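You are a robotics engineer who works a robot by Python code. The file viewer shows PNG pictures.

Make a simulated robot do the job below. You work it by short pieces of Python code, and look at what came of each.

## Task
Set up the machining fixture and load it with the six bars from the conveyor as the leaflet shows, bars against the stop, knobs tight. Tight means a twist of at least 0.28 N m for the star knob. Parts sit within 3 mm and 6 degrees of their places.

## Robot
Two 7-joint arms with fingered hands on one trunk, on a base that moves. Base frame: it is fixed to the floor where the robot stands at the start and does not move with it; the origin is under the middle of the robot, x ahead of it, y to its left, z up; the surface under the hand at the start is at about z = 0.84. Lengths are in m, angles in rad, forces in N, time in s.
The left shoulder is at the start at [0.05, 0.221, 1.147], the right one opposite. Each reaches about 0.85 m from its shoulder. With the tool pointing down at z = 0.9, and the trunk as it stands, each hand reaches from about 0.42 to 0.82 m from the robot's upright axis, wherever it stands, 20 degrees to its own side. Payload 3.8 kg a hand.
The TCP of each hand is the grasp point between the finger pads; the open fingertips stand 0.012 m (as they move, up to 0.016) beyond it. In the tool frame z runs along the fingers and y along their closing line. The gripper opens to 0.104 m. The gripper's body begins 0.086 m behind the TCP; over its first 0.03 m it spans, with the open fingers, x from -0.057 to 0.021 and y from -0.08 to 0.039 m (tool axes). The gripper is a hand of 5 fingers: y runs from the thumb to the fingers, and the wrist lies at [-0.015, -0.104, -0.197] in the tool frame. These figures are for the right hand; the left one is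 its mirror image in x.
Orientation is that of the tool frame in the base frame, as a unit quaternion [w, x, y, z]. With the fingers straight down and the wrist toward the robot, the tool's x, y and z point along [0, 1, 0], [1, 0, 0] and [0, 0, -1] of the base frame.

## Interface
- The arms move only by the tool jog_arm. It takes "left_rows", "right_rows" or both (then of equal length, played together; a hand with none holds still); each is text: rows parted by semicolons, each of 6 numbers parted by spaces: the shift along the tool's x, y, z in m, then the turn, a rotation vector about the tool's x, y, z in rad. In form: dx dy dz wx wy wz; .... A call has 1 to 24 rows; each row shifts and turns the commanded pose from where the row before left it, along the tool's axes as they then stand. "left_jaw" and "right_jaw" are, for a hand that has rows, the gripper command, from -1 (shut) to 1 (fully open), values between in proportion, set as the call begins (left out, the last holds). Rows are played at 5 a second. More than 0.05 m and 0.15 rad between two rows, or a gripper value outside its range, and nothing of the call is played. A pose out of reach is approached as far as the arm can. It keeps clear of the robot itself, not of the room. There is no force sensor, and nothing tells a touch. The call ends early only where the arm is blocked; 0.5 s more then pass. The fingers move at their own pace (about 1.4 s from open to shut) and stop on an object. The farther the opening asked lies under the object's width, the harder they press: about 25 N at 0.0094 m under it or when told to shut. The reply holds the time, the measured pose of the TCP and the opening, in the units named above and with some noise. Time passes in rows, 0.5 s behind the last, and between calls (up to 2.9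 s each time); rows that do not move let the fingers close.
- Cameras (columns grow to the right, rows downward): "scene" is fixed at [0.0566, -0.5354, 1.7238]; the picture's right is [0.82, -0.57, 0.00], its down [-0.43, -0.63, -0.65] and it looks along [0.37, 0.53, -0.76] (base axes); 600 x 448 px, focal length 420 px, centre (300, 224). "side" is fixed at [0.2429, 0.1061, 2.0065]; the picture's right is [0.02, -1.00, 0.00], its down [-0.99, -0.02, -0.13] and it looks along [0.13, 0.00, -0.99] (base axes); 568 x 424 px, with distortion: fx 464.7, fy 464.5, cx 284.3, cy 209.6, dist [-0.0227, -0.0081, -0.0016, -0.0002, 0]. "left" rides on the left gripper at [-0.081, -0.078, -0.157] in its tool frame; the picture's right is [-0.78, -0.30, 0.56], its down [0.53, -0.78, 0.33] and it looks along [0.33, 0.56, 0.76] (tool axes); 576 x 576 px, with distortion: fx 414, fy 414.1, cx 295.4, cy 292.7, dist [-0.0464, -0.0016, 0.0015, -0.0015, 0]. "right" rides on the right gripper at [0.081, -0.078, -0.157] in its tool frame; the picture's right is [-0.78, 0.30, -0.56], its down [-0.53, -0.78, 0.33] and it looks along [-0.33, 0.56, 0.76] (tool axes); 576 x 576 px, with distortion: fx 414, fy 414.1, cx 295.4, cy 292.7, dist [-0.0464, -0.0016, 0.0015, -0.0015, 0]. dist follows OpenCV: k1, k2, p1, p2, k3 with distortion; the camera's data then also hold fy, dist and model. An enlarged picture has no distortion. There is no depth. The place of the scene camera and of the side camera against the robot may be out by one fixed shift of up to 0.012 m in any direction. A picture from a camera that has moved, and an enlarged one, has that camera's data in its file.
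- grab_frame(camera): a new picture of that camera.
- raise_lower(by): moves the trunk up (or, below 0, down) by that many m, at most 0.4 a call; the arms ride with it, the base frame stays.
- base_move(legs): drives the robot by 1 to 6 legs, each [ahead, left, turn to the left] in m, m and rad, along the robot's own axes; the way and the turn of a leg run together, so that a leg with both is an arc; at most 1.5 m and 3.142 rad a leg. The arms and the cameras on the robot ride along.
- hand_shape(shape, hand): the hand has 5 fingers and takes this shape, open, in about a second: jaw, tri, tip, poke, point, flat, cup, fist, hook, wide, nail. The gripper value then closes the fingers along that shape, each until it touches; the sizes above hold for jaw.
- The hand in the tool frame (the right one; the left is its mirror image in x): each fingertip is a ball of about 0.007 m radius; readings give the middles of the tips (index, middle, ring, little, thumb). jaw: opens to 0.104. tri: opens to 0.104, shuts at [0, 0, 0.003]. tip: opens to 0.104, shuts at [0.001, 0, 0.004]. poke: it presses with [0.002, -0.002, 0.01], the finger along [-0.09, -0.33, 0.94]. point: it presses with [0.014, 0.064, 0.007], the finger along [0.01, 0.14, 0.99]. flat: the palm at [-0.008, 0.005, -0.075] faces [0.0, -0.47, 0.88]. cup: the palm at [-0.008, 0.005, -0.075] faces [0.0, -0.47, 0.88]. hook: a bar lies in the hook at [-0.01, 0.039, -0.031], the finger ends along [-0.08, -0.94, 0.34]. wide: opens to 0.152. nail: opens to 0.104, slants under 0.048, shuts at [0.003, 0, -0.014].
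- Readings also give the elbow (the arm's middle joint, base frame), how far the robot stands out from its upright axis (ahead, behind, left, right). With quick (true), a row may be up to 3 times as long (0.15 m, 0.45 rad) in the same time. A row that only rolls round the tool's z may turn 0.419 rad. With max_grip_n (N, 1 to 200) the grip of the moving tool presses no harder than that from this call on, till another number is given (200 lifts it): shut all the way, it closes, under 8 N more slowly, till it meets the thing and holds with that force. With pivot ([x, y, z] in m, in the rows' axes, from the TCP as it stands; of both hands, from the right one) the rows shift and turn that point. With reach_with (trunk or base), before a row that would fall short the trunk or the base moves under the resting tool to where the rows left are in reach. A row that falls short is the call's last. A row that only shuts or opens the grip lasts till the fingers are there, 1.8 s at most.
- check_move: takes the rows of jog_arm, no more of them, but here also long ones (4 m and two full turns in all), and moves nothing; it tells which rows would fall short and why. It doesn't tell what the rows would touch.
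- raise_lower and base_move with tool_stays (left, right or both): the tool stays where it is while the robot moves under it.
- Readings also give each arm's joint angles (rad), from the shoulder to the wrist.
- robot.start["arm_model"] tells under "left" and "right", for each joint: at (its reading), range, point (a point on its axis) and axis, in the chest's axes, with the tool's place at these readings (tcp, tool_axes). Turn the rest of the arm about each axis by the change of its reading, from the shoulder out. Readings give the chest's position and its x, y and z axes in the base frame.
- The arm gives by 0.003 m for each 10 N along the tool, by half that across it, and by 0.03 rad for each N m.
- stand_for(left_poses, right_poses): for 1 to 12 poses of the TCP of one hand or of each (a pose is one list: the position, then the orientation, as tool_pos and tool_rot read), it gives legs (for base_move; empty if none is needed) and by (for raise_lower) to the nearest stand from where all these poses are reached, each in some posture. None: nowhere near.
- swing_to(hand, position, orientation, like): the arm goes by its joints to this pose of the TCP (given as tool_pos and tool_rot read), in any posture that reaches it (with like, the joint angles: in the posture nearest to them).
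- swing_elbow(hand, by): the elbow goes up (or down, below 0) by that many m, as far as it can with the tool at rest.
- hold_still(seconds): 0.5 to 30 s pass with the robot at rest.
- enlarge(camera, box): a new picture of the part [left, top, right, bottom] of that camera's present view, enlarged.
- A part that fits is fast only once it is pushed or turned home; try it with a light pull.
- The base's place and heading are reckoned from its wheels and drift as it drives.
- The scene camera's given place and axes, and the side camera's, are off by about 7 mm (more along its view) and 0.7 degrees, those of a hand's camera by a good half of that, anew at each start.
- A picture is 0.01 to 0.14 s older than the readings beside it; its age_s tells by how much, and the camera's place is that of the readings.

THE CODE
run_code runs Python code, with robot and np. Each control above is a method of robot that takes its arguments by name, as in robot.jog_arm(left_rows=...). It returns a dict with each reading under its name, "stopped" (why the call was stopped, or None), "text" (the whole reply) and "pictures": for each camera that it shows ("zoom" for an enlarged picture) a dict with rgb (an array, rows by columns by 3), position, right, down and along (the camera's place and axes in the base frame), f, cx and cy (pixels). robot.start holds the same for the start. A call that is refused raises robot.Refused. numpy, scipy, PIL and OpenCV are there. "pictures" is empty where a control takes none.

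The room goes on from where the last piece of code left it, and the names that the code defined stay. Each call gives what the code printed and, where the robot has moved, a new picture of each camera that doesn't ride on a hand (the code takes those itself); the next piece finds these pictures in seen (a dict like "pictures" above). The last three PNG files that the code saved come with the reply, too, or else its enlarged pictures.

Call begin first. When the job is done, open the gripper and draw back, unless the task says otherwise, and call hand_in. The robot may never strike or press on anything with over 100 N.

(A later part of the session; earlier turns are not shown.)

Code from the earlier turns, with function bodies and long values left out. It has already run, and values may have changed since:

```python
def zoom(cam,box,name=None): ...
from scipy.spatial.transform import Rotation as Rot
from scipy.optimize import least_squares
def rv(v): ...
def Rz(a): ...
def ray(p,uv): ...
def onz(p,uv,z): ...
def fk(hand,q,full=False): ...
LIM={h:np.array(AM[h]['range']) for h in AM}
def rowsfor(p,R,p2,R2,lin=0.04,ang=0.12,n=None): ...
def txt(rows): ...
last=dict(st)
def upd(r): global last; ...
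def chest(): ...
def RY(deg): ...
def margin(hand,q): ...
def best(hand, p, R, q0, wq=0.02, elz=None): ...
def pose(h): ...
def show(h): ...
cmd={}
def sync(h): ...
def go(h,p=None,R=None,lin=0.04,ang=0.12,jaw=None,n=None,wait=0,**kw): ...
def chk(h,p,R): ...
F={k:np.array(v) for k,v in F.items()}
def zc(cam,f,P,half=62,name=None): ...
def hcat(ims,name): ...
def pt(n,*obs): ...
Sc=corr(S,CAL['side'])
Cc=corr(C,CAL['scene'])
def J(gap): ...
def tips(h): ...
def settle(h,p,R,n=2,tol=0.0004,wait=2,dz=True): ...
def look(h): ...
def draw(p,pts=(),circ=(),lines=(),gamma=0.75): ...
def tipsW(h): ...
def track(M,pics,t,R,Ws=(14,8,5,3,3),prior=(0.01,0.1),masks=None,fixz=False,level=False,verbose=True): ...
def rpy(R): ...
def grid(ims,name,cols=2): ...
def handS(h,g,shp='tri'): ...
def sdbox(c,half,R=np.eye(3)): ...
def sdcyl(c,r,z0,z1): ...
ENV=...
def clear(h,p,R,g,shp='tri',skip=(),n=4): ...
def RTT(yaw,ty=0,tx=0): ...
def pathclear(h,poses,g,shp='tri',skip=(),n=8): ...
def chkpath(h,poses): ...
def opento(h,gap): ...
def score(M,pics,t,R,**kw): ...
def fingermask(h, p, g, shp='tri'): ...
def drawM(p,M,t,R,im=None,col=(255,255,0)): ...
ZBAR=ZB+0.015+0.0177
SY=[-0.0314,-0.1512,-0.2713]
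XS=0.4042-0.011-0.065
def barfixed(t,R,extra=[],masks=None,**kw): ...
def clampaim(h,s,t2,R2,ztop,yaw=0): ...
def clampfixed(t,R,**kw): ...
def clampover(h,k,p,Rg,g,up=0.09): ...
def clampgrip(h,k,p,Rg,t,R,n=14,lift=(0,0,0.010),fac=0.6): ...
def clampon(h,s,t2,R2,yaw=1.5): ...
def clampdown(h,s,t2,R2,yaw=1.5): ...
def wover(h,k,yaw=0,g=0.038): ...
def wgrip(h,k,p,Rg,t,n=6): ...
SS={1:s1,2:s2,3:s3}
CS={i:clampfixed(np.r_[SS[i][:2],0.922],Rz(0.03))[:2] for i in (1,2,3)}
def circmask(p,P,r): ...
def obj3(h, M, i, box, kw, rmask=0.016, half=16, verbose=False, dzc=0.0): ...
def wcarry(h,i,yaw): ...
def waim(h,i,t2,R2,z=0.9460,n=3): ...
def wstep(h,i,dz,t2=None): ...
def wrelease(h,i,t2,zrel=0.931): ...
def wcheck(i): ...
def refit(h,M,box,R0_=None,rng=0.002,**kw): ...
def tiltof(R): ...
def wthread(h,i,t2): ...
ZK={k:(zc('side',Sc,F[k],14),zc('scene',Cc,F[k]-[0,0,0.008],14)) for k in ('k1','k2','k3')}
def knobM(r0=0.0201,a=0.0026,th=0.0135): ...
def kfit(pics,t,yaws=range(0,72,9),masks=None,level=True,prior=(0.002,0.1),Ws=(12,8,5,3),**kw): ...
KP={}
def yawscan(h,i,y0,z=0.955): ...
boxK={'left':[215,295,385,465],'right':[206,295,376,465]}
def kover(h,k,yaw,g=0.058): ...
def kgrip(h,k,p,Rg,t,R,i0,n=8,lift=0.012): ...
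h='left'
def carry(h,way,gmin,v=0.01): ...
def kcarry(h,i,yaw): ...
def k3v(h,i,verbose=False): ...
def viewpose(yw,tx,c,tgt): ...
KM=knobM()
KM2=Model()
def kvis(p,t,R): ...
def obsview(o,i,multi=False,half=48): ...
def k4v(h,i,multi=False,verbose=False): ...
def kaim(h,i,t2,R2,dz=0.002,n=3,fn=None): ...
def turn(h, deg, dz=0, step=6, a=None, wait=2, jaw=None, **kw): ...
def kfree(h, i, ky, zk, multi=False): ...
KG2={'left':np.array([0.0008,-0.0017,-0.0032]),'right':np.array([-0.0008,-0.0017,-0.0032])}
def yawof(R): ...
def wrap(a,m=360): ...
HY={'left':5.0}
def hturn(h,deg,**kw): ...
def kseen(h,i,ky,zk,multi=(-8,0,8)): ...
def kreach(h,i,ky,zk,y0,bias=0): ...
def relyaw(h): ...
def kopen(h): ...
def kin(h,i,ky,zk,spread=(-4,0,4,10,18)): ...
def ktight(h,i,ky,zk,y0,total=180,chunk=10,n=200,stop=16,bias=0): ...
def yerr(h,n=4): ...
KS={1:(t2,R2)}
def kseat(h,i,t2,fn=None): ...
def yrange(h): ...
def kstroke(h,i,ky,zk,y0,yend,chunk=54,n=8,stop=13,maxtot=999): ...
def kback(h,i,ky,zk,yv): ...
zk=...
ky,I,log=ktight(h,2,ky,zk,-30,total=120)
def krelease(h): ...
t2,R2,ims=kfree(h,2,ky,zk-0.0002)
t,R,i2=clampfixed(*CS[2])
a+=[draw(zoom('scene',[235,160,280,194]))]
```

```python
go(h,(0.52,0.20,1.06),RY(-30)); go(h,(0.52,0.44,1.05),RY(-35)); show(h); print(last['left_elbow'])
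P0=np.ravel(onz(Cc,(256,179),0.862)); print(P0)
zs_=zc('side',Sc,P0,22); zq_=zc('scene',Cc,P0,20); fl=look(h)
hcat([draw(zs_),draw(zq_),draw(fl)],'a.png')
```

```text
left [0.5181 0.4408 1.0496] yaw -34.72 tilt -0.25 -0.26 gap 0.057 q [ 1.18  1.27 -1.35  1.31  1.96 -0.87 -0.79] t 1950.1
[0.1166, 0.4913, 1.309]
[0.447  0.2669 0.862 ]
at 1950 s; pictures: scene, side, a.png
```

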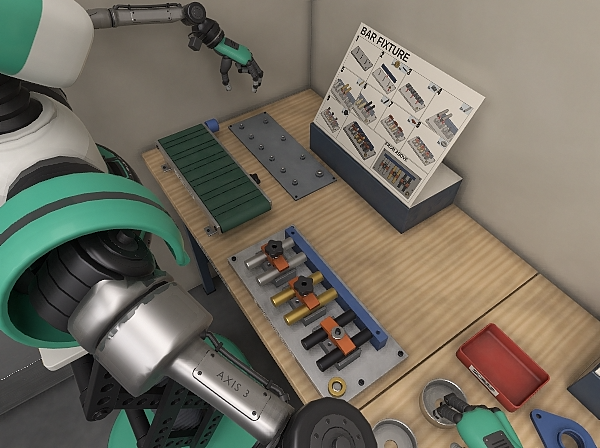

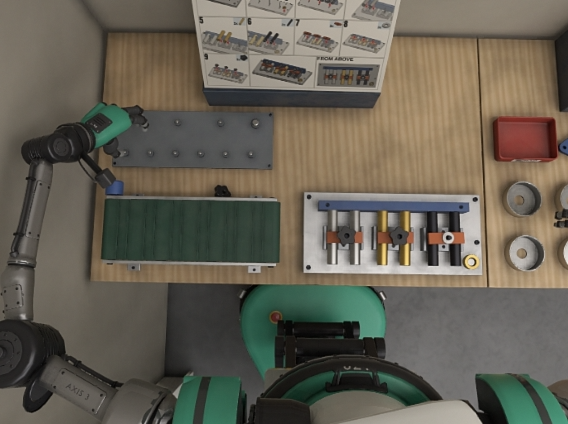

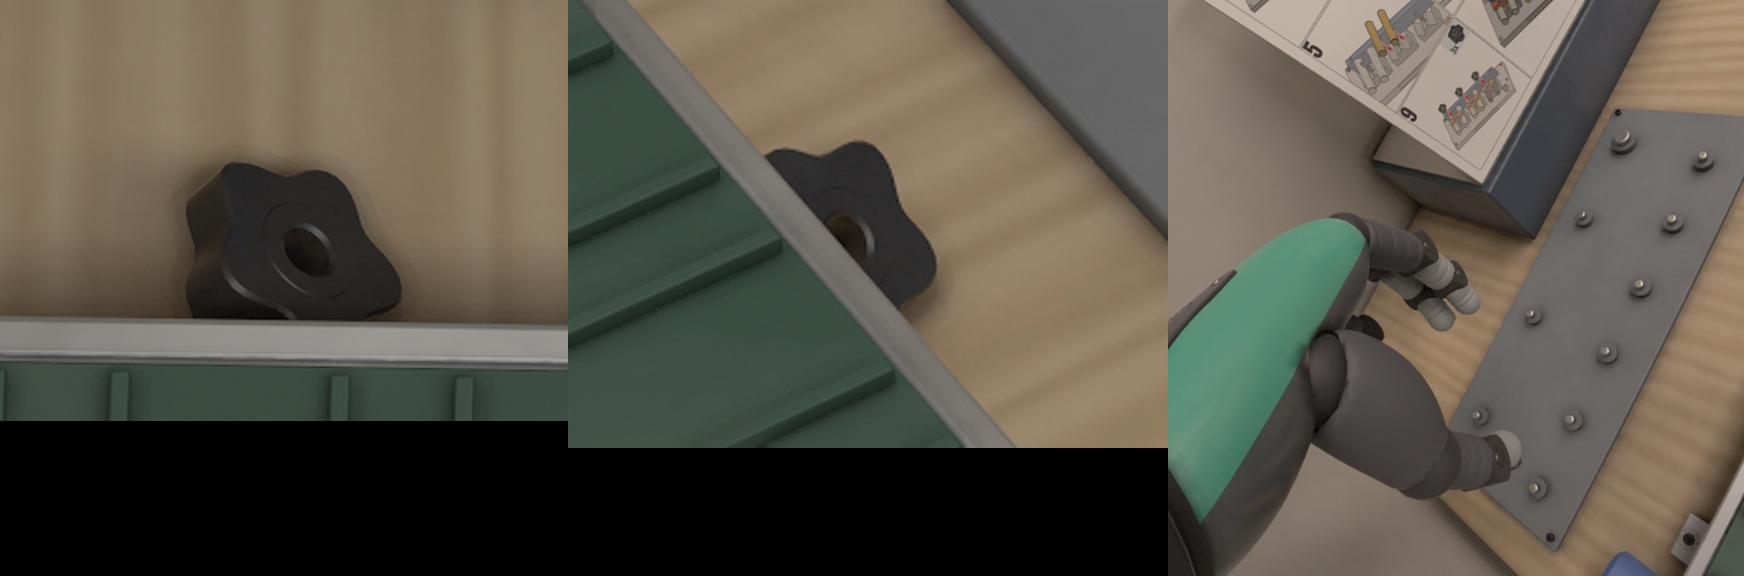

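```python
c0=pt('hole',(zs_,(308,252)),(zq_,(279,240)))
m_s=lambda uv:uv[:,1]<312; m_q=lambda uv:(uv[:,0]-205)*(300-150)-(uv[:,1]-150)*(337-205)>800
res=[]
for az in range(-170,-70,15):
    for tl in (42,54):
        n_=np.array([np.cos(np.radians(az)),np.sin(np.radians(az)),0]); Rt=rv(np.cross([0,0,1],n_)*np.radians(tl))
        for ph in (0,18,36,54): res.append(score(KM,[zs_,zq_],c0,Rt@Rz(np.radians(az+ph)),Ws=(14,8,5,3),prior=(0.002,0.3),masks=[m_s,m_q]))
res.sort(key=lambda r:-r[0]); n,tk,Rk=res[0]; print([r[0] for r in res[:6]],tk,'axis',Rk[:,2],'tilt',tiltof(Rk))
X=KM2.P@Rk.T+tk; print('lowest',X[:,2].min(),'x range',X[:,0].min(),X[:,0].max(),'top',X[:,2].max())
for k in range(5):
    e=Rk@[np.cos(k*2*np.pi/5),np.sin(k*2*np.pi/5),0]; print('lobe',k,np.round(e,2),tk+0.0227*e-0.00675*Rk[:,2])
print('rail outer top',onz(zs_,(100,318),0.913),onz(zs_,(500,323),0.913),onz(zq_,(205,152),0.913),onz(zq_,(337,300),0.913))
for zz in (0.905,0.91,0.915,0.92): print(zz,np.ravel(onz(zs_,(300,321),zz))[0],np.ravel(onz(zq_,(270,225),zz))[0])
hcat([drawM(zs_,KM2,tk,Rk),drawM(zq_,KM2,tk,Rk)],'a.png')
xs=np.arange(0.40,0.52,0.005); print([(round(x,3),round(float(ENV['conv'](np.array([[x,0.27,0.90]]))[0]),4),round(float(ENV['tray'](np.array([[x,0.27,0.846]]))[0]),4)) for x in xs[::3]])
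```

```text
hole [0.4394 0.262  0.8657] [0.28 0.28]
[126, 126, 125, 92, 81, 79] [0.4393 0.2622 0.8657] axis [ 0.3758 -0.6332  0.6766] tilt 47.41836776220064
lowest 0.8411391085944878 x range 0.4135754183821734 0.4575750506236236 top 0.8818678325388615
lobe 0 [-0.22 -0.77 -0.6 ] [0.4317 0.249  0.8476]
lobe 1 [ 0.79 -0.17 -0.59] [0.4546 0.2627 0.8476]
lobe 2 [0.71 0.67 0.23] [0.4529 0.2816 0.8663]
lobe 3 [-0.35  0.58  0.74] [0.4289 0.2797 0.8779]
lobe 4 [-0.92 -0.31  0.23] [0.4158 0.2595 0.8663]
rail outer top [0.418  0.2941 0.913 ] [0.4182 0.2197 0.913 ] [0.419  0.2457 0.913 ] [0.4193 0.1983 0.913 ]
0.905 0.4192790377562814 0.4227262328086969
0.91 0.41847976992859565 0.42047974325592324
0.915 0.4176805021009099 0.4182332537031497
0.92 0.4168812342732242 0.41598676415037605
[(np.float64(0.4), -0.0105, 0.105), (np.float64(0.415), -0.005, 0.09), (np.float64(0.43), 0.01, 0.075), (np.float64(0.445), 0.025, 0.06), (np.float64(0.46), 0.04, 0.045), (np.float64(0.475), 0.055, 0.03), (np.float64(0.49), 0.07, 0.015), (np.float64(0.505), 0.085, -0.0)]
at 1950 s; pictures: a.png
```

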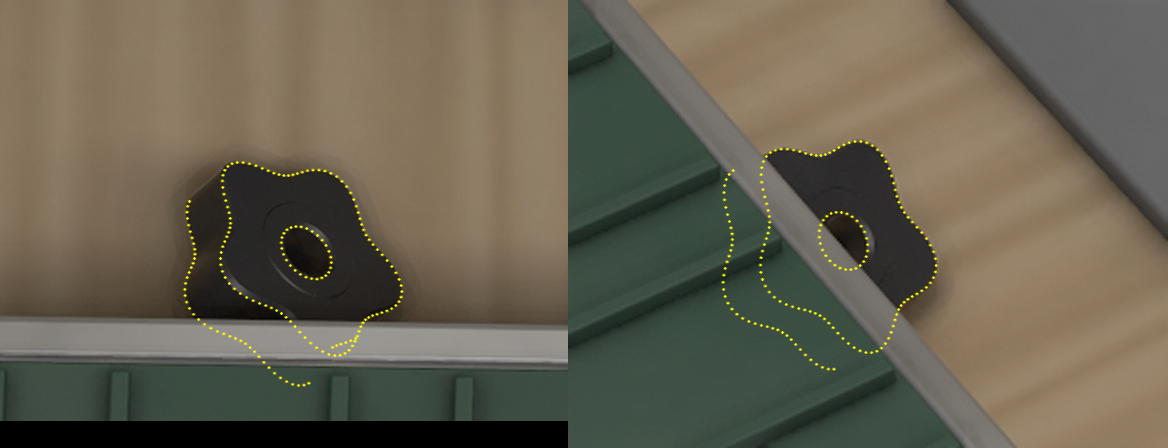

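```python
za=zc('scene',Cc,np.array([0.26,0.24,0.88]),36); zb_=zc('side',Sc,np.array([0.42,0.21,0.88]),36); zc_=zc('side',Sc,np.array([0.26,0.21,0.88]),36)
L=[[(0.26,0.15,z_),(0.26,0.34,z_)] for z_ in (0.916,0.88)]
hcat([draw(za,lines=L),draw(zb_),draw(zc_)],'a.png')
hcat([draw(za,gamma=0.6)],'b.png')
```

```text
at 1950 s; pictures: a.png, b.png
```

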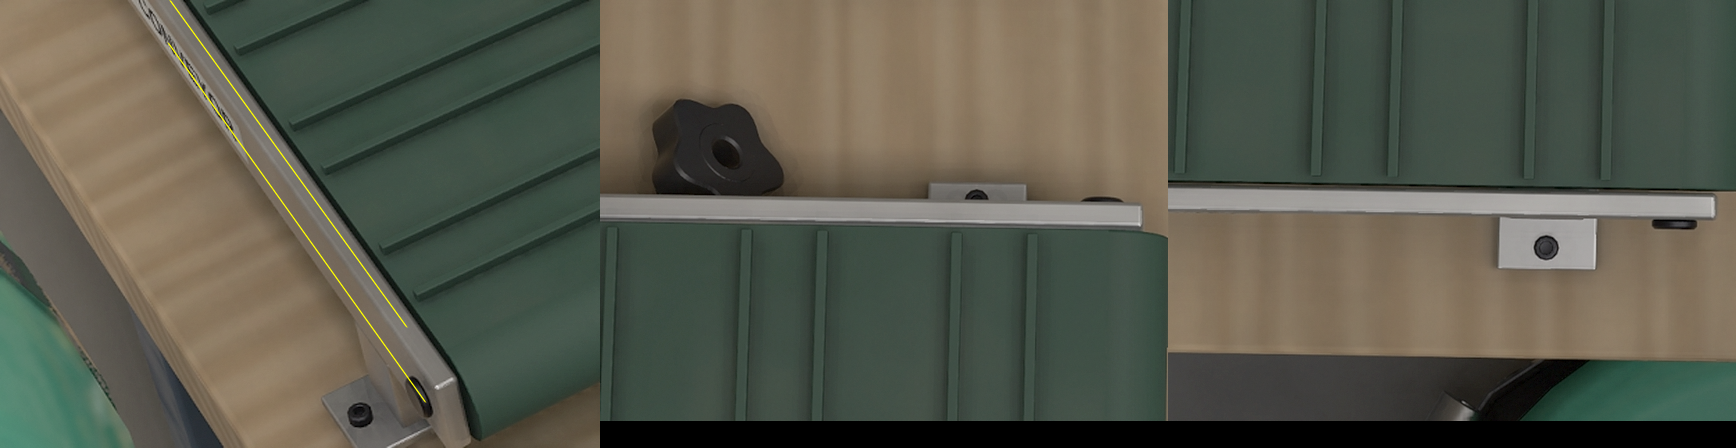

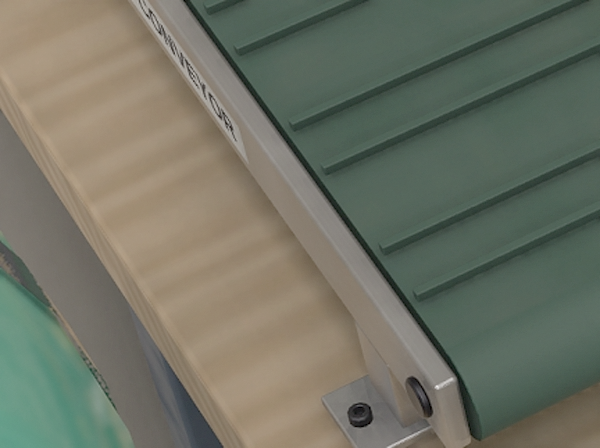

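```python
c1_=pt('front rail corner',(za,(437,388)),(zc_,(547,217)))
for uv in [(352,315),(250,172),(300,242)]:
    d=ray(za,uv)[0]; s_=(c1_[0]-za['position'][0])/d[0]; print('lower edge',np.asarray(za['position'])+s_*d)
print('back foot',onz(zb_,(329,183),0.845),onz(zb_,(426,185),0.845),'rail end',onz(zb_,(541,205),0.915),'axle',onz(zb_,(500,198),0.895))
ENV0conv=ENV['conv']
```

```text
front rail corner [0.2581 0.1292 0.9088] [0.28 0.28]
lower edge [0.2581 0.1983 0.8759]
lower edge [0.2581 0.2735 0.8759]
lower edge [0.2581 0.236  0.876 ]
back foot [0.4342 0.1991 0.845 ] [0.434  0.1676 0.845 ] rail end [0.4169 0.1292 0.915 ] axle [0.4221 0.1422 0.895 ]
at 1950 s; pictures: none, as the robot has not moved
```

```python
ENV['conv']=sdbox((0.33825,0.3275,0.8955),(0.08025,0.2125,0.0205))
ENV['cleg']=sdbox((0.409,0.1835,0.86),(0.0095,0.016,0.02)); ENV['cfoot']=sdbox((0.418,0.1835,0.846),(0.017,0.016,0.006)); ENV['caxle']=sdbox((0.419,0.142,0.895),(0.004,0.009,0.009))
ENV['cmotor']=sdbox((0.43,0.515,0.895),(0.025,0.025,0.025))
def kpose(tk,Rk,ang,tx=0,ty=0,depth=0.0068,dy=0):
    Rg=Rk@RTT(ang,ty,tx); c=tk-Rk[:,2]*depth; return c-Rg@[0,-0.0015+dy,0.0035],Rg
for ang in (144,108,180):
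  for tx,ty in ((0,0),(10,0),(15,0),(0,10),(0,-10),(10,10),(10,-10)):
    p,Rg=kpose(tk,Rk,ang,tx,ty,dy=-0.002)
    print(ang,tx,ty,'z',np.round(Rg[:,2],2),'closed',clear('right',p,Rg,0.036,n=2),'open',clear('right',p,Rg,0.050,n=3),'path',pathclear('right',[(p-0.06*Rg[:,2],Rg),(p,Rg)],0.050))
```

```text
144 0 0 z [-0.38  0.63 -0.68] closed [(-2.9, 'conv'), (6.8, 'table')] open [(-5.5, 'conv'), (5.2, 'table'), (6.4, 'cleg')] path (-5.5, 'conv')
144 10 0 z [-0.49  0.51 -0.71] closed [(0.1, 'conv'), (8.9, 'table')] open [(-2.8, 'conv'), (8.8, 'table'), (13.7, 'tray')] path (-2.8, 'conv')
144 15 0 z [-0.55  0.44 -0.71] closed [(1.8, 'conv'), (7.1, 'table')] open [(-1.1, 'conv'), (7.4, 'table'), (12.2, 'tray')] path (-1.1, 'conv')
144 0 10 z [-0.47  0.69 -0.54] closed [(1.2, 'conv'), (6.3, 'tray')] open [(-0.8, 'conv'), (5.1, 'table'), (6.3, 'tray')] path (-0.8, 'conv')
144 0 -10 z [-0.27  0.56 -0.79] closed [(-6.3, 'conv'), (6.8, 'table')] open [(-9.5, 'conv'), (5.2, 'table'), (9.2, 'cleg')] path (-9.5, 'conv')
144 10 10 z [-0.59  0.57 -0.57] closed [(3.4, 'conv'), (4.1, 'tray')] open [(0.9, 'conv'), (4.1, 'tray'), (6.6, 'table')] path (0.9, 'conv')
144 10 -10 z [-0.38  0.43 -0.82] closed [(-2.8, 'conv'), (9.7, 'table')] open [(-6.1, 'conv'), (9.1, 'table'), (15.9, 'cleg')] path (-6.1, 'conv')
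108 0 0 z [-0.38  0.63 -0.68] closed [(-11.8, 'conv'), (-0.6, 'table')] open [(-16.6, 'conv'), (-2.2, 'table'), (7.5, 'tray')] path (-16.6, 'conv')
108 10 0 z [-0.53  0.57 -0.63] closed [(-7.2, 'conv'), (-3.9, 'table')] open [(-12.4, 'conv'), (-6.2, 'table'), (1.2, 'tray')] path (-12.4, 'conv')
108 15 0 z [-0.6   0.53 -0.6 ] closed [(-6.1, 'conv'), (-5.4, 'table')] open [(-10.1, 'conv'), (-8.1, 'table'), (-1.8, 'tray')] path (-10.1, 'conv')
108 0 10 z [-0.38  0.75 -0.54] closed [(-11.7, 'conv'), (-1.5, 'table')] open [(-15.1, 'conv'), (-3.1, 'table'), (3.3, 'caxle')] path (-15.1, 'conv')
108 0 -10 z [-0.36  0.5  -0.79] closed [(-12.2, 'conv'), (0.4, 'table')] open [(-17.0, 'conv'), (-1.2, 'table'), (10.2, 'tray')] path (-17.0, 'conv')
108 10 10 z [-0.54  0.68 -0.5 ] closed [(-7.2, 'conv'), (-4.3, 'table')] open [(-11.3, 'conv'), (-6.6, 'table'), (-2.1, 'tray')] path (-11.3, 'conv')
108 10 -10 z [-0.51  0.44 -0.74] closed [(-7.5, 'conv'), (-3.1, 'table')] open [(-12.7, 'conv'), (-5.6, 'table'), (4.5, 'tray')] path (-12.7, 'conv')
180 0 0 z [-0.38  0.63 -0.68] closed [(-1.5, 'table'), (9.3, 'conv')] open [(-5.7, 'table'), (10.9, 'cfoot'), (10.9, 'conv')] path (-5.7, 'table')
180 10 0 z [-0.41  0.49 -0.77] closed [(1.4, 'table'), (7.3, 'conv')] open [(-1.9, 'table'), (8.4, 'conv'), (17.0, 'cfoot')] path (-1.9, 'table')
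180 15 0 z [-0.42  0.41 -0.81] closed [(3.0, 'table'), (6.3, 'conv')] open [(0.2, 'table'), (7.1, 'conv'), (19.2, 'cfoot')] path (0.2, 'table')
180 0 10 z [-0.53  0.61 -0.59] closed [(-1.5, 'table'), (9.9, 'conv')] open [(-5.7, 'table'), (11.5, 'conv'), (12.6, 'cfoot')] path (-5.7, 'table')
180 0 -10 z [-0.21  0.64 -0.74] closed [(-1.4, 'table'), (8.9, 'conv')] open [(-5.6, 'table'), (9.3, 'conv'), (10.9, 'cleg')] path (-5.6, 'table')
180 10 10 z [-0.56  0.47 -0.68] closed [(1.2, 'table'), (7.6, 'conv')] open [(-2.1, 'table'), (8.6, 'conv'), (18.1, 'cfoot')] path (-2.1, 'table')
180 10 -10 z [-0.25  0.49 -0.83] closed [(1.6, 'table'), (7.3, 'conv')] open [(-1.7, 'table'), (8.5, 'conv'), (16.0, 'cleg')] path (-1.7, 'table')
at 1950 s; pictures: none, as the robot has not moved
```

```python
ENV['conv']=sdbox((0.338,0.3275,0.8957),(0.080,0.2125,0.0203))
out=[]
for ang in (144,150,156,162):
  for tx in (0,3,6,9):
    for ty in (5,10,15,20):
      for dy in (-0.002,-0.0035):
        p,Rg=kpose(tk,Rk,ang,tx,ty,dy=dy); g=0.050
        out.append((pathclear('right',[(p-0.05*Rg[:,2],Rg),(p,Rg)],g,n=6),ang,tx,ty,dy,clear('right',p,Rg,g,n=3)))
for ang in (144,150,156,162):
    for tx in (0,3,6,9): print(max([o for o in out if o[1]==ang and o[2]==tx],key=lambda o:o[0][0]))
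p,Rg=kpose(tk,Rk,150,3,12,dy=-0.003); Sx=handS('right',0.05); P=p+Sx[:,:3]@Rg.T; d=ENV['conv'](P)-Sx[:,3]
for j in np.argsort(d)[:6]: print(np.round(Sx[j]*1e3),P[j],round(d[j]*1e3,1))
```

```text
((0.9, 'tray'), 144, 0, 15, -0.002, [(0.9, 'tray'), (1.8, 'table'), (2.3, 'conv')])
((1.2, 'conv'), 144, 3, 10, -0.0035, [(1.2, 'conv'), (5.4, 'tray'), (6.4, 'table')])
((1.7, 'conv'), 144, 6, 10, -0.0035, [(1.7, 'conv'), (4.8, 'tray'), (7.1, 'table')])
((2.0, 'conv'), 144, 9, 10, -0.0035, [(2.0, 'conv'), (4.3, 'tray'), (6.9, 'table')])
((3.5, 'table'), 150, 0, 10, -0.0035, [(3.5, 'table'), (4.0, 'conv'), (7.7, 'tray')])
((4.4, 'table'), 150, 3, 10, -0.0035, [(4.4, 'table'), (4.6, 'conv'), (7.1, 'tray')])
((5.0, 'conv'), 150, 6, 10, -0.0035, [(5.0, 'conv'), (5.3, 'table'), (6.5, 'tray')])
((5.2, 'conv'), 150, 9, 10, -0.0035, [(5.2, 'conv'), (6.0, 'tray'), (6.3, 'table')])
((1.6, 'table'), 156, 0, 5, -0.0035, [(1.6, 'table'), (5.2, 'conv'), (10.9, 'cleg')])
((2.5, 'table'), 156, 3, 5, -0.0035, [(2.5, 'table'), (5.6, 'conv'), (13.0, 'cleg')])
((3.5, 'table'), 156, 6, 5, -0.0035, [(3.5, 'table'), (6.3, 'conv'), (13.3, 'tray')])
((4.6, 'table'), 156, 9, 5, -0.0035, [(4.6, 'table'), (6.4, 'conv'), (13.0, 'tray')])
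((-0.2, 'table'), 162, 0, 5, -0.0035, [(-0.2, 'table'), (8.8, 'conv'), (13.3, 'cleg')])
((0.7, 'table'), 162, 3, 5, -0.0035, [(0.7, 'table'), (9.1, 'conv'), (15.3, 'cleg')])
((1.8, 'table'), 162, 6, 5, -0.0035, [(1.8, 'table'), (9.6, 'conv'), (16.1, 'tray')])
((2.8, 'table'), 162, 9, 5, -0.0035, [(2.8, 'table'), (9.7, 'conv'), (16.1, 'tray')])
[  0. -40. -26.  10.] [0.4305 0.221  0.8673] 5.4
[  0. -40. -18.   9.] [0.4262 0.2262 0.863 ] 5.8
[  0. -40. -18.   9.] [0.4262 0.2262 0.863 ] 5.8
[  0. -40. -34.  10.] [0.4348 0.2158 0.8716] 7.2
[  0. -38. -13.   9.] [0.4245 0.231  0.8607] 7.3
[  0. -37.  -7.   8.] [0.4228 0.2357 0.8584] 9.2
at 1950 s; pictures: none, as the robot has not moved
```

```python
go('left',(0.47,0.40,1.09),RY(-10)); show('left'); print(last['left_elbow'])
h='right'; sync(h)
pG,RG=kpose(tk,Rk,150,3,10,depth=0.0078,dy=-0.0035); axG=RG[:,2]; print(pG,axG,'yaw',yawof(RG),clear(h,pG,RG,0.05),'wrist',pG+RG@[-0.015,-0.104,-0.197])
way=[(np.array([0.46,-0.30,1.02]),RY(60)),(np.array([0.50,0.02,0.99]),RY(50)),(pG-0.09*axG+[0.0,0,0.02],RG),(pG-0.05*axG,RG),(pG,RG)]
print(pathclear(h,[cmd[h]]+way,0.05))
p,R=cmd[h]; rows=[]
for p1,R1 in way: rows+=rowsfor(p,R,p1,R1,n=4); p,R=p1,R1
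print(robot.check_move(right_rows=txt(rows))['text'][:900])
```

```text
left [0.4699 0.4    1.0889] yaw -10.14 tilt -0.10 -0.23 gap 0.057 q [ 1.22  1.52 -1.38  1.85  1.38 -0.78  0.22] t 1951.4
[0.0513, 0.5099, 1.3403]
[0.4413 0.2686 0.8637] [-0.5189  0.642  -0.5645] yaw 49.925555814738004 [(3.7, 'table'), (4.6, 'conv'), (6.9, 'tray'), (12.7, 'cleg')] wrist [0.4878 0.0623 0.9353]
(3.7, 'table')
right hand would fall short: row 12, 13, 14, 15, 16, 17, 18, 19, 20 (row 12: the arm is stretched; short by 0.034 m and 0.175 rad; the last pose is in reach with the trunk moved by -0.2 m; with reach_with the robot looks for a place from which the rows are in reach)
right fingertips at the last pose, as now bent (base frame): [[0.448, 0.291, 0.877], [0.459, 0.288, 0.863], [0.479, 0.222, 0.875], [0.488, 0.215, 0.87], [0.422, 0.251, 0.856]]
at 1951 s; pictures: scene, side
```

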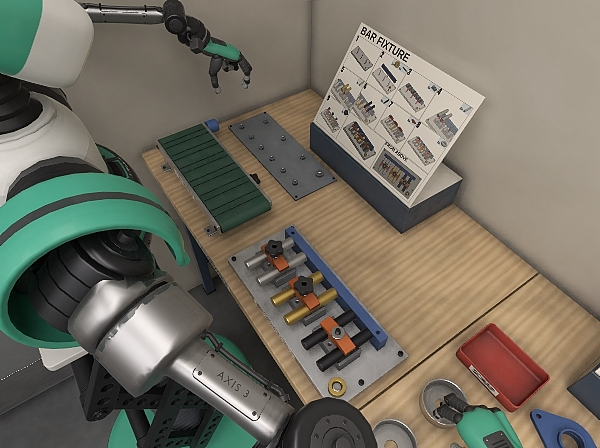

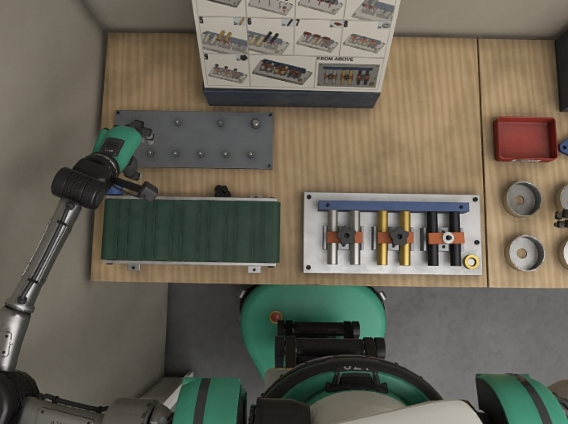

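```python
def armpts(h,q=None,dz=0):
    cp,cR=chest(); q=np.array(last[h+'_joint angles']) if q is None else q; p,R,pts,_=fk(h,q,True); W=[cp+cR@x+[0,0,dz] for x in pts]; return W[1],W[3],W[5]
def armclear(h,q=None,dz=0,n=2):
    s,e,w=armpts(h,q,dz); P=np.r_[np.linspace(s,e,8),np.linspace(e,w,12)]; r=np.r_[np.linspace(0.075,0.065,8),[0.07,0.065,0.055,0.045,0.04,0.04,0.04,0.04,0.04,0.04,0.045,0.05]]
    return sorted((round(float((f(P)-r).min()*1e3)),k) for k,f in ENV.items())[:n]
print(armpts('right'),last['right_elbow'])
q=np.array([0.84,0.48,-1.38,1.5,0.32,-1.06,1.22])
for dz in (-0.10,-0.14,-0.17,-0.19):
    for q0 in (q,np.array([1.0,0.2,-1.5,0.6,1.2,-0.5,0.0])):
        q2,e,el=best('right',pG-[0,0,dz],RG,q0); print(dz,np.round(q2,2),'err %.4f'%e,'margin %.2f'%margin('right',q2).min(),'elbow',np.round(el+[0,0,dz],3),armclear('right',q2,dz))
print(LIM['right'].T)
```

```text
(array([ 0.012 , -0.2208,  1.3479]), array([ 0.1216, -0.4726,  1.2444]), array([ 0.3317, -0.6925,  1.118 ])) [0.1236, -0.4726, 1.2463]
-0.1 [ 0.94 -0.36 -1.11  0.21  2.28 -0.92 -0.96] err 0.0104 margin 0.04 elbow [ 0.231 -0.092  1.102] [(20, 'rail'), (24, 'K1')]
-0.1 [ 0.94 -0.36 -1.11  0.21  2.29 -0.92 -0.96] err 0.0104 margin 0.04 elbow [ 0.231 -0.092  1.102] [(20, 'rail'), (24, 'K1')]
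-0.14 [ 0.95 -0.24 -1.21  0.48  2.29 -0.85 -0.78] err 0.0004 margin 0.16 elbow [ 0.244 -0.125  1.055] [(5, 'K1'), (18, 'rail')]
-0.14 [ 0.95 -0.24 -1.21  0.48  2.3  -0.84 -0.78] err 0.0004 margin 0.16 elbow [ 0.244 -0.125  1.055] [(5, 'K1'), (18, 'rail')]
-0.17 [ 0.99 -0.14 -1.27  0.69  2.29 -0.77 -0.64] err 0.0001 margin 0.26 elbow [ 0.254 -0.152  1.026] [(-4, 'K1'), (8, 'K2')]
-0.17 [ 0.99 -0.14 -1.27  0.69  2.29 -0.77 -0.64] err 0.0001 margin 0.26 elbow [ 0.254 -0.152  1.026] [(-4, 'K1'), (8, 'K2')]
-0.19 [ 1.02 -0.1  -1.3   0.78  2.29 -0.74 -0.57] err 0.0001 margin 0.30 elbow [ 0.26  -0.164  1.012] [(-8, 'K2'), (-6, 'K1')]
-0.19 [ 1.02 -0.1  -1.3   0.78  2.29 -0.74 -0.57] err 0.0001 margin 0.30 elbow [ 0.26  -0.164  1.012] [(-8, 'K2'), (-6, 'K1')]
[[-1.1519 -0.4014 -2.5656  0.0349 -2.8623 -2.0071 -3.002 ]
 [ 2.9671  2.5656  2.5656  2.5133  2.8623  2.0071  3.002 ]]
at 1951 s; pictures: none, as the robot has not moved
```

```python
def bestup(h,p,R,q0,dz,w=3):
    cp,cR=chest(); cp=cp+[0,0,dz]; lo,hi=LIM[h].T; pc=cR.T@(np.asarray(p)-cp); Rc=cR.T@R
    def f(q):
        pp,RR,pts,_=fk(h,q,True); m=margin(h,q)
        return np.r_[200*(pc-pp),60*Rot.from_matrix(Rc@RR.T).as_rotvec(),w*(0.1-pts[3][2]),4*np.maximum(0,0.2-m)]
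    s=least_squares(f,np.clip(q0,lo+1e-3,hi-1e-3),bounds=(lo,hi),max_nfev=80); return s.x,np.linalg.norm(s.fun[:6])/200
q0=np.array([0.95,-0.24,-1.21,0.48,2.29,-0.85,-0.78])
for ang,tx,ty in ((150,3,10),(153,6,6),(156,6,3),(156,9,0),(158,9,-3)):
    p_,R_=kpose(tk,Rk,ang,tx,ty,depth=0.0075,dy=-0.0035); print(ang,tx,ty,clear('right',p_,R_,0.05,n=2),'wrist',np.round(p_+R_@[-0.015,-0.104,-0.197],3))
    for dz in (-0.12,-0.15,-0.18):
        q2,e,el=best('right',p_-[0,0,dz],R_,q0); q3,e3=bestup('right',p_,R_,q2,dz)
        print('    ',dz,'err %.4f'%e,'q4 %.2f'%q2[3],armclear('right',q2,dz),'| up: err %.4f'%e3,np.round(q3,2),np.round(armpts('right',q3,dz)[1],3),armclear('right',q3,dz))
```

```text
150 3 10 [(3.9, 'table'), (4.6, 'conv')] wrist [0.488 0.062 0.936]
     -0.12 err 0.0027 q4 0.26 [(17, 'K1'), (22, 'rail')] | up: err 0.0027 [ 1.01 -0.33 -1.46  0.26  2.67 -0.89 -0.95] [ 0.239 -0.098  1.087] [(18, 'K1'), (22, 'rail')]
     -0.15 err 0.0002 q4 0.57 [(2, 'K1'), (17, 'rail')] | up: err 0.0000 [ 1.06 -0.18 -1.52  0.56  2.67 -0.77 -0.82] [ 0.257 -0.139  1.059] [(10, 'K1'), (20, 'rail')]
     -0.18 err 0.0001 q4 0.74 [(-5, 'K1'), (0, 'K2')] | up: err 0.0000 [ 1.12 -0.1  -1.56  0.73  2.67 -0.69 -0.73] [ 0.27  -0.162  1.041] [(8, 'K1'), (15, 'K2')]
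153 6 6 [(4.0, 'table'), (5.2, 'conv')] wrist [0.493 0.07  0.951]
     -0.12 err 0.0027 q4 0.26 [(30, 'K1'), (37, 'rail')] | up: err 0.0028 [ 1.05 -0.34 -1.54  0.27  2.66 -0.89 -0.95] [ 0.242 -0.095  1.095] [(32, 'K1'), (37, 'rail')]
     -0.15 err 0.0002 q4 0.55 [(16, 'K1'), (32, 'rail')] | up: err 0.0000 [ 1.11 -0.2  -1.59  0.55  2.67 -0.78 -0.83] [ 0.262 -0.133  1.071] [(24, 'K1'), (35, 'rail')]
     -0.18 err 0.0001 q4 0.72 [(7, 'K1'), (11, 'K2')] | up: err 0.0000 [ 1.17 -0.12 -1.62  0.72  2.67 -0.71 -0.74] [ 0.275 -0.155  1.055] [(21, 'K1'), (28, 'K2')]
156 6 3 [(3.1, 'table'), (5.3, 'conv')] wrist [0.489 0.072 0.957]
     -0.12 err 0.0009 q4 0.36 [(30, 'K1'), (40, 'rail')] | up: err 0.0009 [ 1.06 -0.3  -1.57  0.36  2.66 -0.84 -0.98] [ 0.247 -0.107  1.094] [(34, 'K1'), (40, 'rail')]
     -0.15 err 0.0001 q4 0.61 [(19, 'K1'), (35, 'rail')] | up: err 0.0000 [ 1.13 -0.18 -1.62  0.61  2.67 -0.73 -0.87] [ 0.266 -0.14   1.074] [(28, 'K1'), (39, 'rail')]
     -0.18 err 0.0001 q4 0.76 [(12, 'K1'), (13, 'K2')] | up: err 0.0000 [ 1.19 -0.11 -1.65  0.76  2.67 -0.68 -0.78] [ 0.278 -0.16   1.059] [(25, 'K1'), (32, 'K2')]
156 9 0 [(4.2, 'table'), (4.5, 'conv')] wrist [0.49  0.079 0.971]
     -0.12 err 0.0006 q4 0.42 [(40, 'K1'), (47, 'conv')] | up: err 0.0006 [ 1.11 -0.28 -1.66  0.42  2.66 -0.79 -0.92] [ 0.253 -0.11   1.102] [(46, 'K1'), (47, 'conv')]
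     -0.15 err 0.0001 q4 0.64 [(31, 'K1'), (45, 'K2')] | up: err 0.0000 [ 1.18 -0.18 -1.7   0.63  2.67 -0.71 -0.81] [ 0.271 -0.139  1.086] [(41, 'K1'), (47, 'conv')]
     -0.18 err 0.0001 q4 0.77 [(24, 'K1'), (25, 'K2')] | up: err 0.0000 [ 1.26 -0.12 -1.73  0.77  2.67 -0.67 -0.73] [ 0.282 -0.156  1.074] [(38, 'K1'), (47, 'K2')]
158 9 -3 [(3.7, 'table'), (4.3, 'conv')] wrist [0.484 0.081 0.977]
     -0.12 err 0.0003 q4 0.54 [(41, 'K1'), (46, 'conv')] | up: err 0.0001 [ 1.13 -0.23 -1.71  0.54  2.67 -0.71 -0.92] [ 0.261 -0.126  1.105] [(46, 'conv'), (49, 'K1')]
     -0.15 err 0.0001 q4 0.71 [(34, 'K1'), (46, 'K2')] | up: err 0.0000 [ 1.21 -0.15 -1.74  0.71  2.67 -0.65 -0.83] [ 0.276 -0.147  1.092] [(45, 'K1'), (46, 'conv')]
     -0.18 err 0.0001 q4 0.83 [(28, 'K2'), (29, 'K1')] | up: err 0.0000 [ 1.28 -0.1  -1.76  0.83  2.67 -0.61 -0.75] [ 0.286 -0.161  1.08 ] [(43, 'K1'), (46, 'conv')]
at 1951 s; pictures: none, as the robot has not moved
```

```python
pG,RG=kpose(tk,Rk,152.5,6,6.5,depth=0.0075,dy=-0.0035); axG=RG[:,2]; print(clear('right',pG,RG,0.05))
sync('left'); sync('right')
wl=[((0.54,0.40,1.13),RY(0)),((0.56,0.40,1.18),RTT(0,0,-10))]; wr=[((0.42,-0.48,1.06),RTT(65,0,-10)),((0.50,-0.32,1.17),RTT(45,0,-10))]
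cl,cr=chkpath('left',wl),chkpath('right',wr); print(cl,cr,pathclear('left',wl,0.057),pathclear('right',[cmd['right']]+wr,0.034)); assert cl.startswith('every') and cr.startswith('every')
for w in wl: go('left',*w,lin=0.03)
for w in wr: go('right',*w,lin=0.03)
show('left'); show('right'); print(last['left_elbow'],last['right_elbow'])
for hh in ('left','right'): print(hh,armclear(hh,dz=-0.15,n=3),clear(hh,pose(hh)[0]-[0,0,0.15],pose(hh)[1],0.057,n=2))
```

```text
[(4.1, 'table'), (5.2, 'conv'), (10.2, 'tray'), (14.7, 'cleg')]
every row is in reach every row is in reach (128.0, 'wall') (108.2, 'table')
left [0.5608 0.4012 1.1787] yaw 0.40 tilt 0.20 -9.74 gap 0.057 q [ 1.41  1.34 -1.35  1.7   1.2  -0.87  0.47] t 1956.9
right [ 0.4974 -0.3218  1.1702] yaw 45.17 tilt 7.00 -7.11 gap 0.0338 q [ 0.91  1.34 -0.81  1.72  1.86 -0.98 -0.58] t 1956.9
[0.1053, 0.4979, 1.3396] [0.0891, -0.5008, 1.3132]
left [(28, 'wall'), (235, 'conv'), (245, 'cmotor')] [(128.2, 'wall'), (133.7, 'leaflet')]
right [(257, 'rail'), (260, 'C3'), (260, 'st3')] [(112.1, 'rail'), (129.7, 'B3R')]
at 1957 s; pictures: scene, side
```

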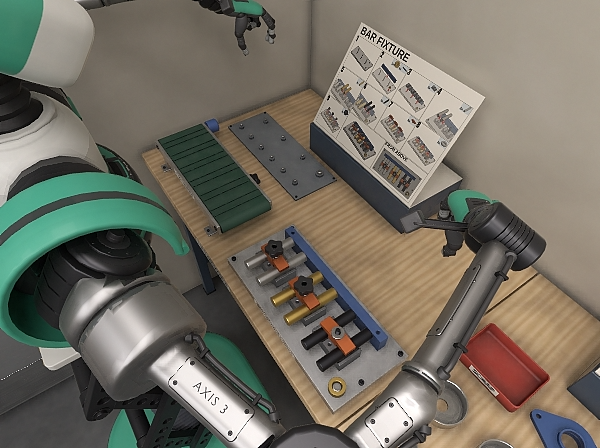

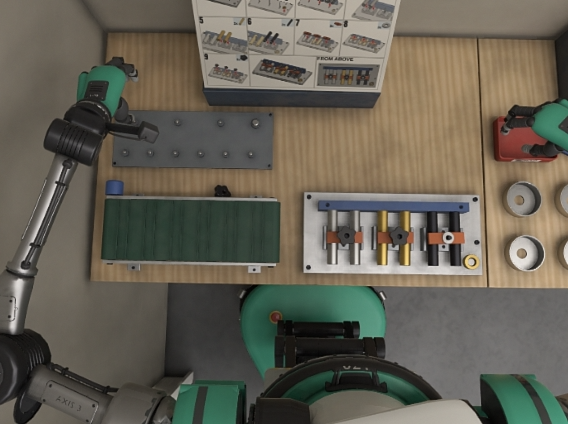

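```python
r=robot.raise_lower(by=-0.15); upd(r); print(r['stopped']); upd(robot.hold_still(seconds=1)); sync('left'); sync('right'); show('left'); show('right'); print(last['chest position'],last['trunk travel left (down, up)'])
way=[(np.array([0.52,-0.10,1.02]),RTT(48,0,-20)),(pG-0.11*axG+[0.0,0,0.04],RG),(pG-0.05*axG,RG),(pG,RG)]
print(pathclear(h,[cmd[h]]+way,0.05),chkpath(h,way))
```

```text
None
left [0.5604 0.4013 1.0306] yaw 0.39 tilt 0.28 -9.82 gap 0.057 q [ 0.94  1.37 -0.72  1.8   1.14 -0.98  0.45] t 1960.4
right [ 0.4985 -0.3208  1.0212] yaw 45.17 tilt 7.06 -7.25 gap 0.0338 q [ 0.58  1.36 -0.35  1.83  1.81 -1.03 -0.54] t 1960.4
[-0.0017, 0.0008, 1.1933] [-0.265, 0.191]
(4.1, 'table') every row is in reach
at 1960 s; pictures: scene, side
```

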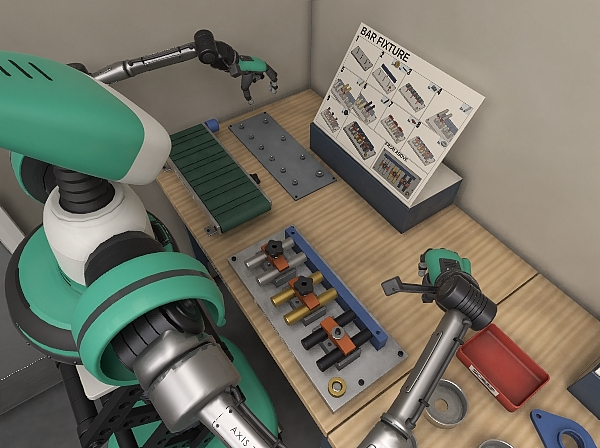

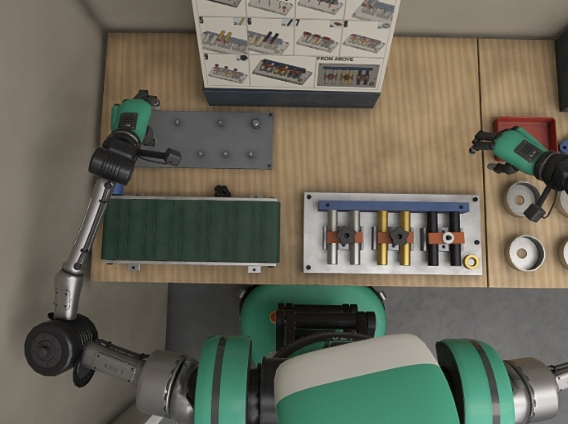

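```python
def gocare(h,p1,R1,seg=0.04,amin=12,**kw):
    p0,R0_=cmd[h]; wv=Rot.from_matrix(R1@R0_.T).as_rotvec(); n=int(np.ceil(max(np.linalg.norm(p1-p0)/seg,np.linalg.norm(wv)/0.2,1e-6)))
    for s_ in np.arange(1,n+1)/n:
        go(h,p0+(p1-p0)*s_,rv(wv*s_)@R0_,lin=0.015,ang=0.07,**kw); ac=armclear(h); print('  ',np.round(pose(h)[0],3),'elbow',last[h+'_elbow'],ac)
        if ac[0][0]<amin: raise RuntimeError('arm close')
gocare(h,*way[0],seg=0.08,amin=60,jaw=J(0.050),max_grip_n=200)
gocare(h,*way[1],seg=0.05,amin=35); show(h)
```

```text
[ 0.505 -0.246  1.022] elbow [0.1229, -0.4903, 1.1092] [(215, 'table'), (218, 'st3')]
   [ 0.512 -0.172  1.02 ] elbow [0.1545, -0.4681, 1.0809] [(177, 'table'), (180, 'st3')]
   [ 0.518 -0.099  1.02 ] elbow [0.1869, -0.4351, 1.0561] [(137, 'B3R'), (137, 'bush')]
   [ 0.517 -0.055  1.014] elbow [0.2111, -0.4103, 1.0438] [(108, 'B3R'), (110, 'bush')]
   [ 0.513 -0.013  1.006] elbow [0.2283, -0.3802, 1.0302] [(80, 'B3R'), (84, 'C3')]
   [0.509 0.031 1.   ] elbow [0.2463, -0.3453, 1.0282] [(57, 'B3R'), (59, 'st3')]
   [0.507 0.076 0.993] elbow [0.2601, -0.3109, 1.0202] [(36, 'st3'), (42, 'B3R')]
   [0.504 0.118 0.986] elbow [0.2702, -0.2708, 1.0163] [(25, 'st3'), (36, 'C3')]
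Traceback (most recent call last):
  File "code201", line 7, in <module>
    gocare(h,*way[1],seg=0.05,amin=35); show(h)
    ~~~~~~^^^^^^^^^^^^^^^^^^^^^^^^^^^^
  File "code201", line 5, in gocare
    if ac[0][0]<amin: raise RuntimeError('arm close')
                      ^^^^^^^^^^^^^^^^^^^^^^^^^^^^^^^
RuntimeError: arm close
at 1970 s; pictures: scene, side
```

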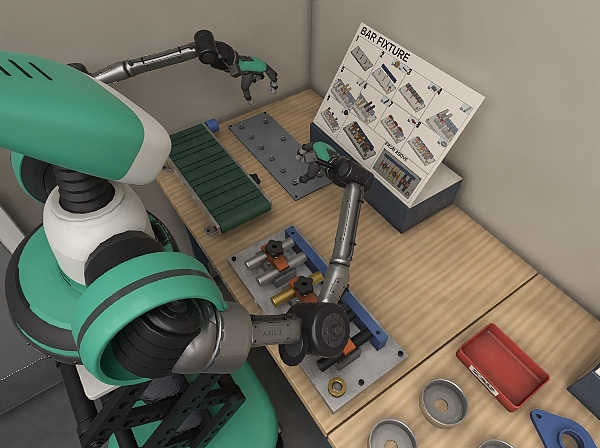

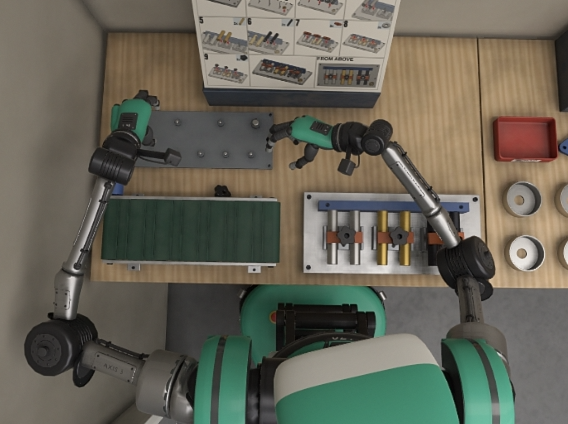

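```python
show(h); r=robot.swing_elbow(hand=h,by=0.14); upd(r); print(r['text'].split('\n')[0]); show(h); print(last['right_elbow'],armclear(h)); sync(h)
print(chkpath(h,way[1:]))
```

```text
right [0.5044 0.118  0.9865] yaw 52.06 tilt 33.73 17.66 gap 0.0479 q [ 0.96  0.25 -0.79  1.44  1.47 -1.05 -0.1 ] t 1970.1
clock: 1971.6
right [0.5048 0.1178 0.9866] yaw 51.84 tilt 33.70 17.76 gap 0.0479 q [ 1.56  0.46 -1.66  1.44  2.36 -0.55 -0.35] t 1971.6
[0.3112, -0.3222, 1.1552] [(149, 'st3'), (151, 'K2')]
every row is in reach
at 1972 s; pictures: scene, side
```

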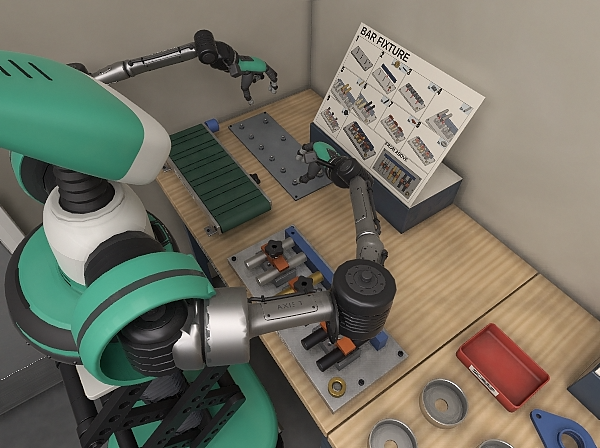

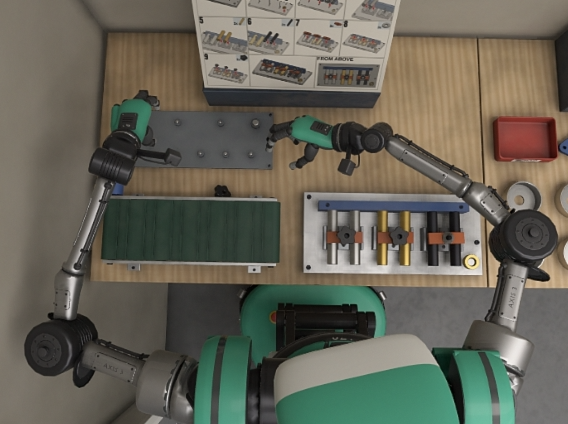

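```python
gocare(h,*way[1],seg=0.04,amin=30); gocare(h,*way[2],seg=0.025,amin=20); settle(h,*way[2],n=1); show(h); tips(h)
fr=look(h); z=zc(h,fr,tk,70); ms=[fingermask(h,z,0.05)]
res=[score(KM,[z],tk+d_,Rk,Ws=(14,8,5,3),prior=(0.002,0.02),masks=ms) for d_ in ([0,0,0],[0.002,0,0],[-0.002,0,0],[0,0,0.002],[0,0,-0.002],[0,0.002,0],[0,-0.002,0])]
n,t,R=max(res,key=lambda r:r[0]); print([r[0] for r in res],'off',t-tk,np.degrees(Rot.from_matrix(R@Rk.T).as_rotvec()))
hcat([draw(fr),drawM(z,KM,t,R),draw(zc('side',Sc,tk+[0.02,-0.03,0.02],30),pts=tipsW(h)[[0,1,4]])],'a.png')
```

```text
[0.502 0.147 0.983] elbow [0.3184, -0.2984, 1.1367] [(128, 'st3'), (135, 'K2')]
   [0.499 0.177 0.978] elbow [0.3188, -0.2642, 1.1219] [(110, 'K2'), (110, 'st3')]
   [0.496 0.206 0.974] elbow [0.3197, -0.2249, 1.1037] [(85, 'K2'), (101, 'st3')]
   [0.489 0.216 0.954] elbow [0.3177, -0.2203, 1.0927] [(72, 'K2'), (90, 'st2')]
   [0.482 0.224 0.936] elbow [0.3098, -0.2107, 1.0824] [(60, 'K2'), (77, 'st2')]
   [0.474 0.232 0.915] elbow [0.3071, -0.2023, 1.0727] [(46, 'K2'), (63, 'st2')]
   [0.465 0.24  0.896] elbow [0.2995, -0.1948, 1.0642] [(36, 'K2'), (51, 'st2')]
right [0.4685 0.2409 0.8962] yaw 54.11 tilt 40.50 31.52 gap 0.0479 q [ 1.2   0.   -1.45  0.87  2.42 -0.74 -0.61] t 1977.9
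right tri gap 0.0479 [[0.0093, 0.031, 0.0051], [-0.0085, 0.0325, 0.0056], [-0.025, -0.0074, -0.0559], [-0.0362, -0.0084, -0.0614], [-0.0004, -0.0327, 0.003]]
[106, 106, 32, 104, 106, 103, 104] off [ 0.001  -0.0016  0.001 ] [0.7769 0.2317 0.5591]
at 1978 s; pictures: scene, side, a.png
```

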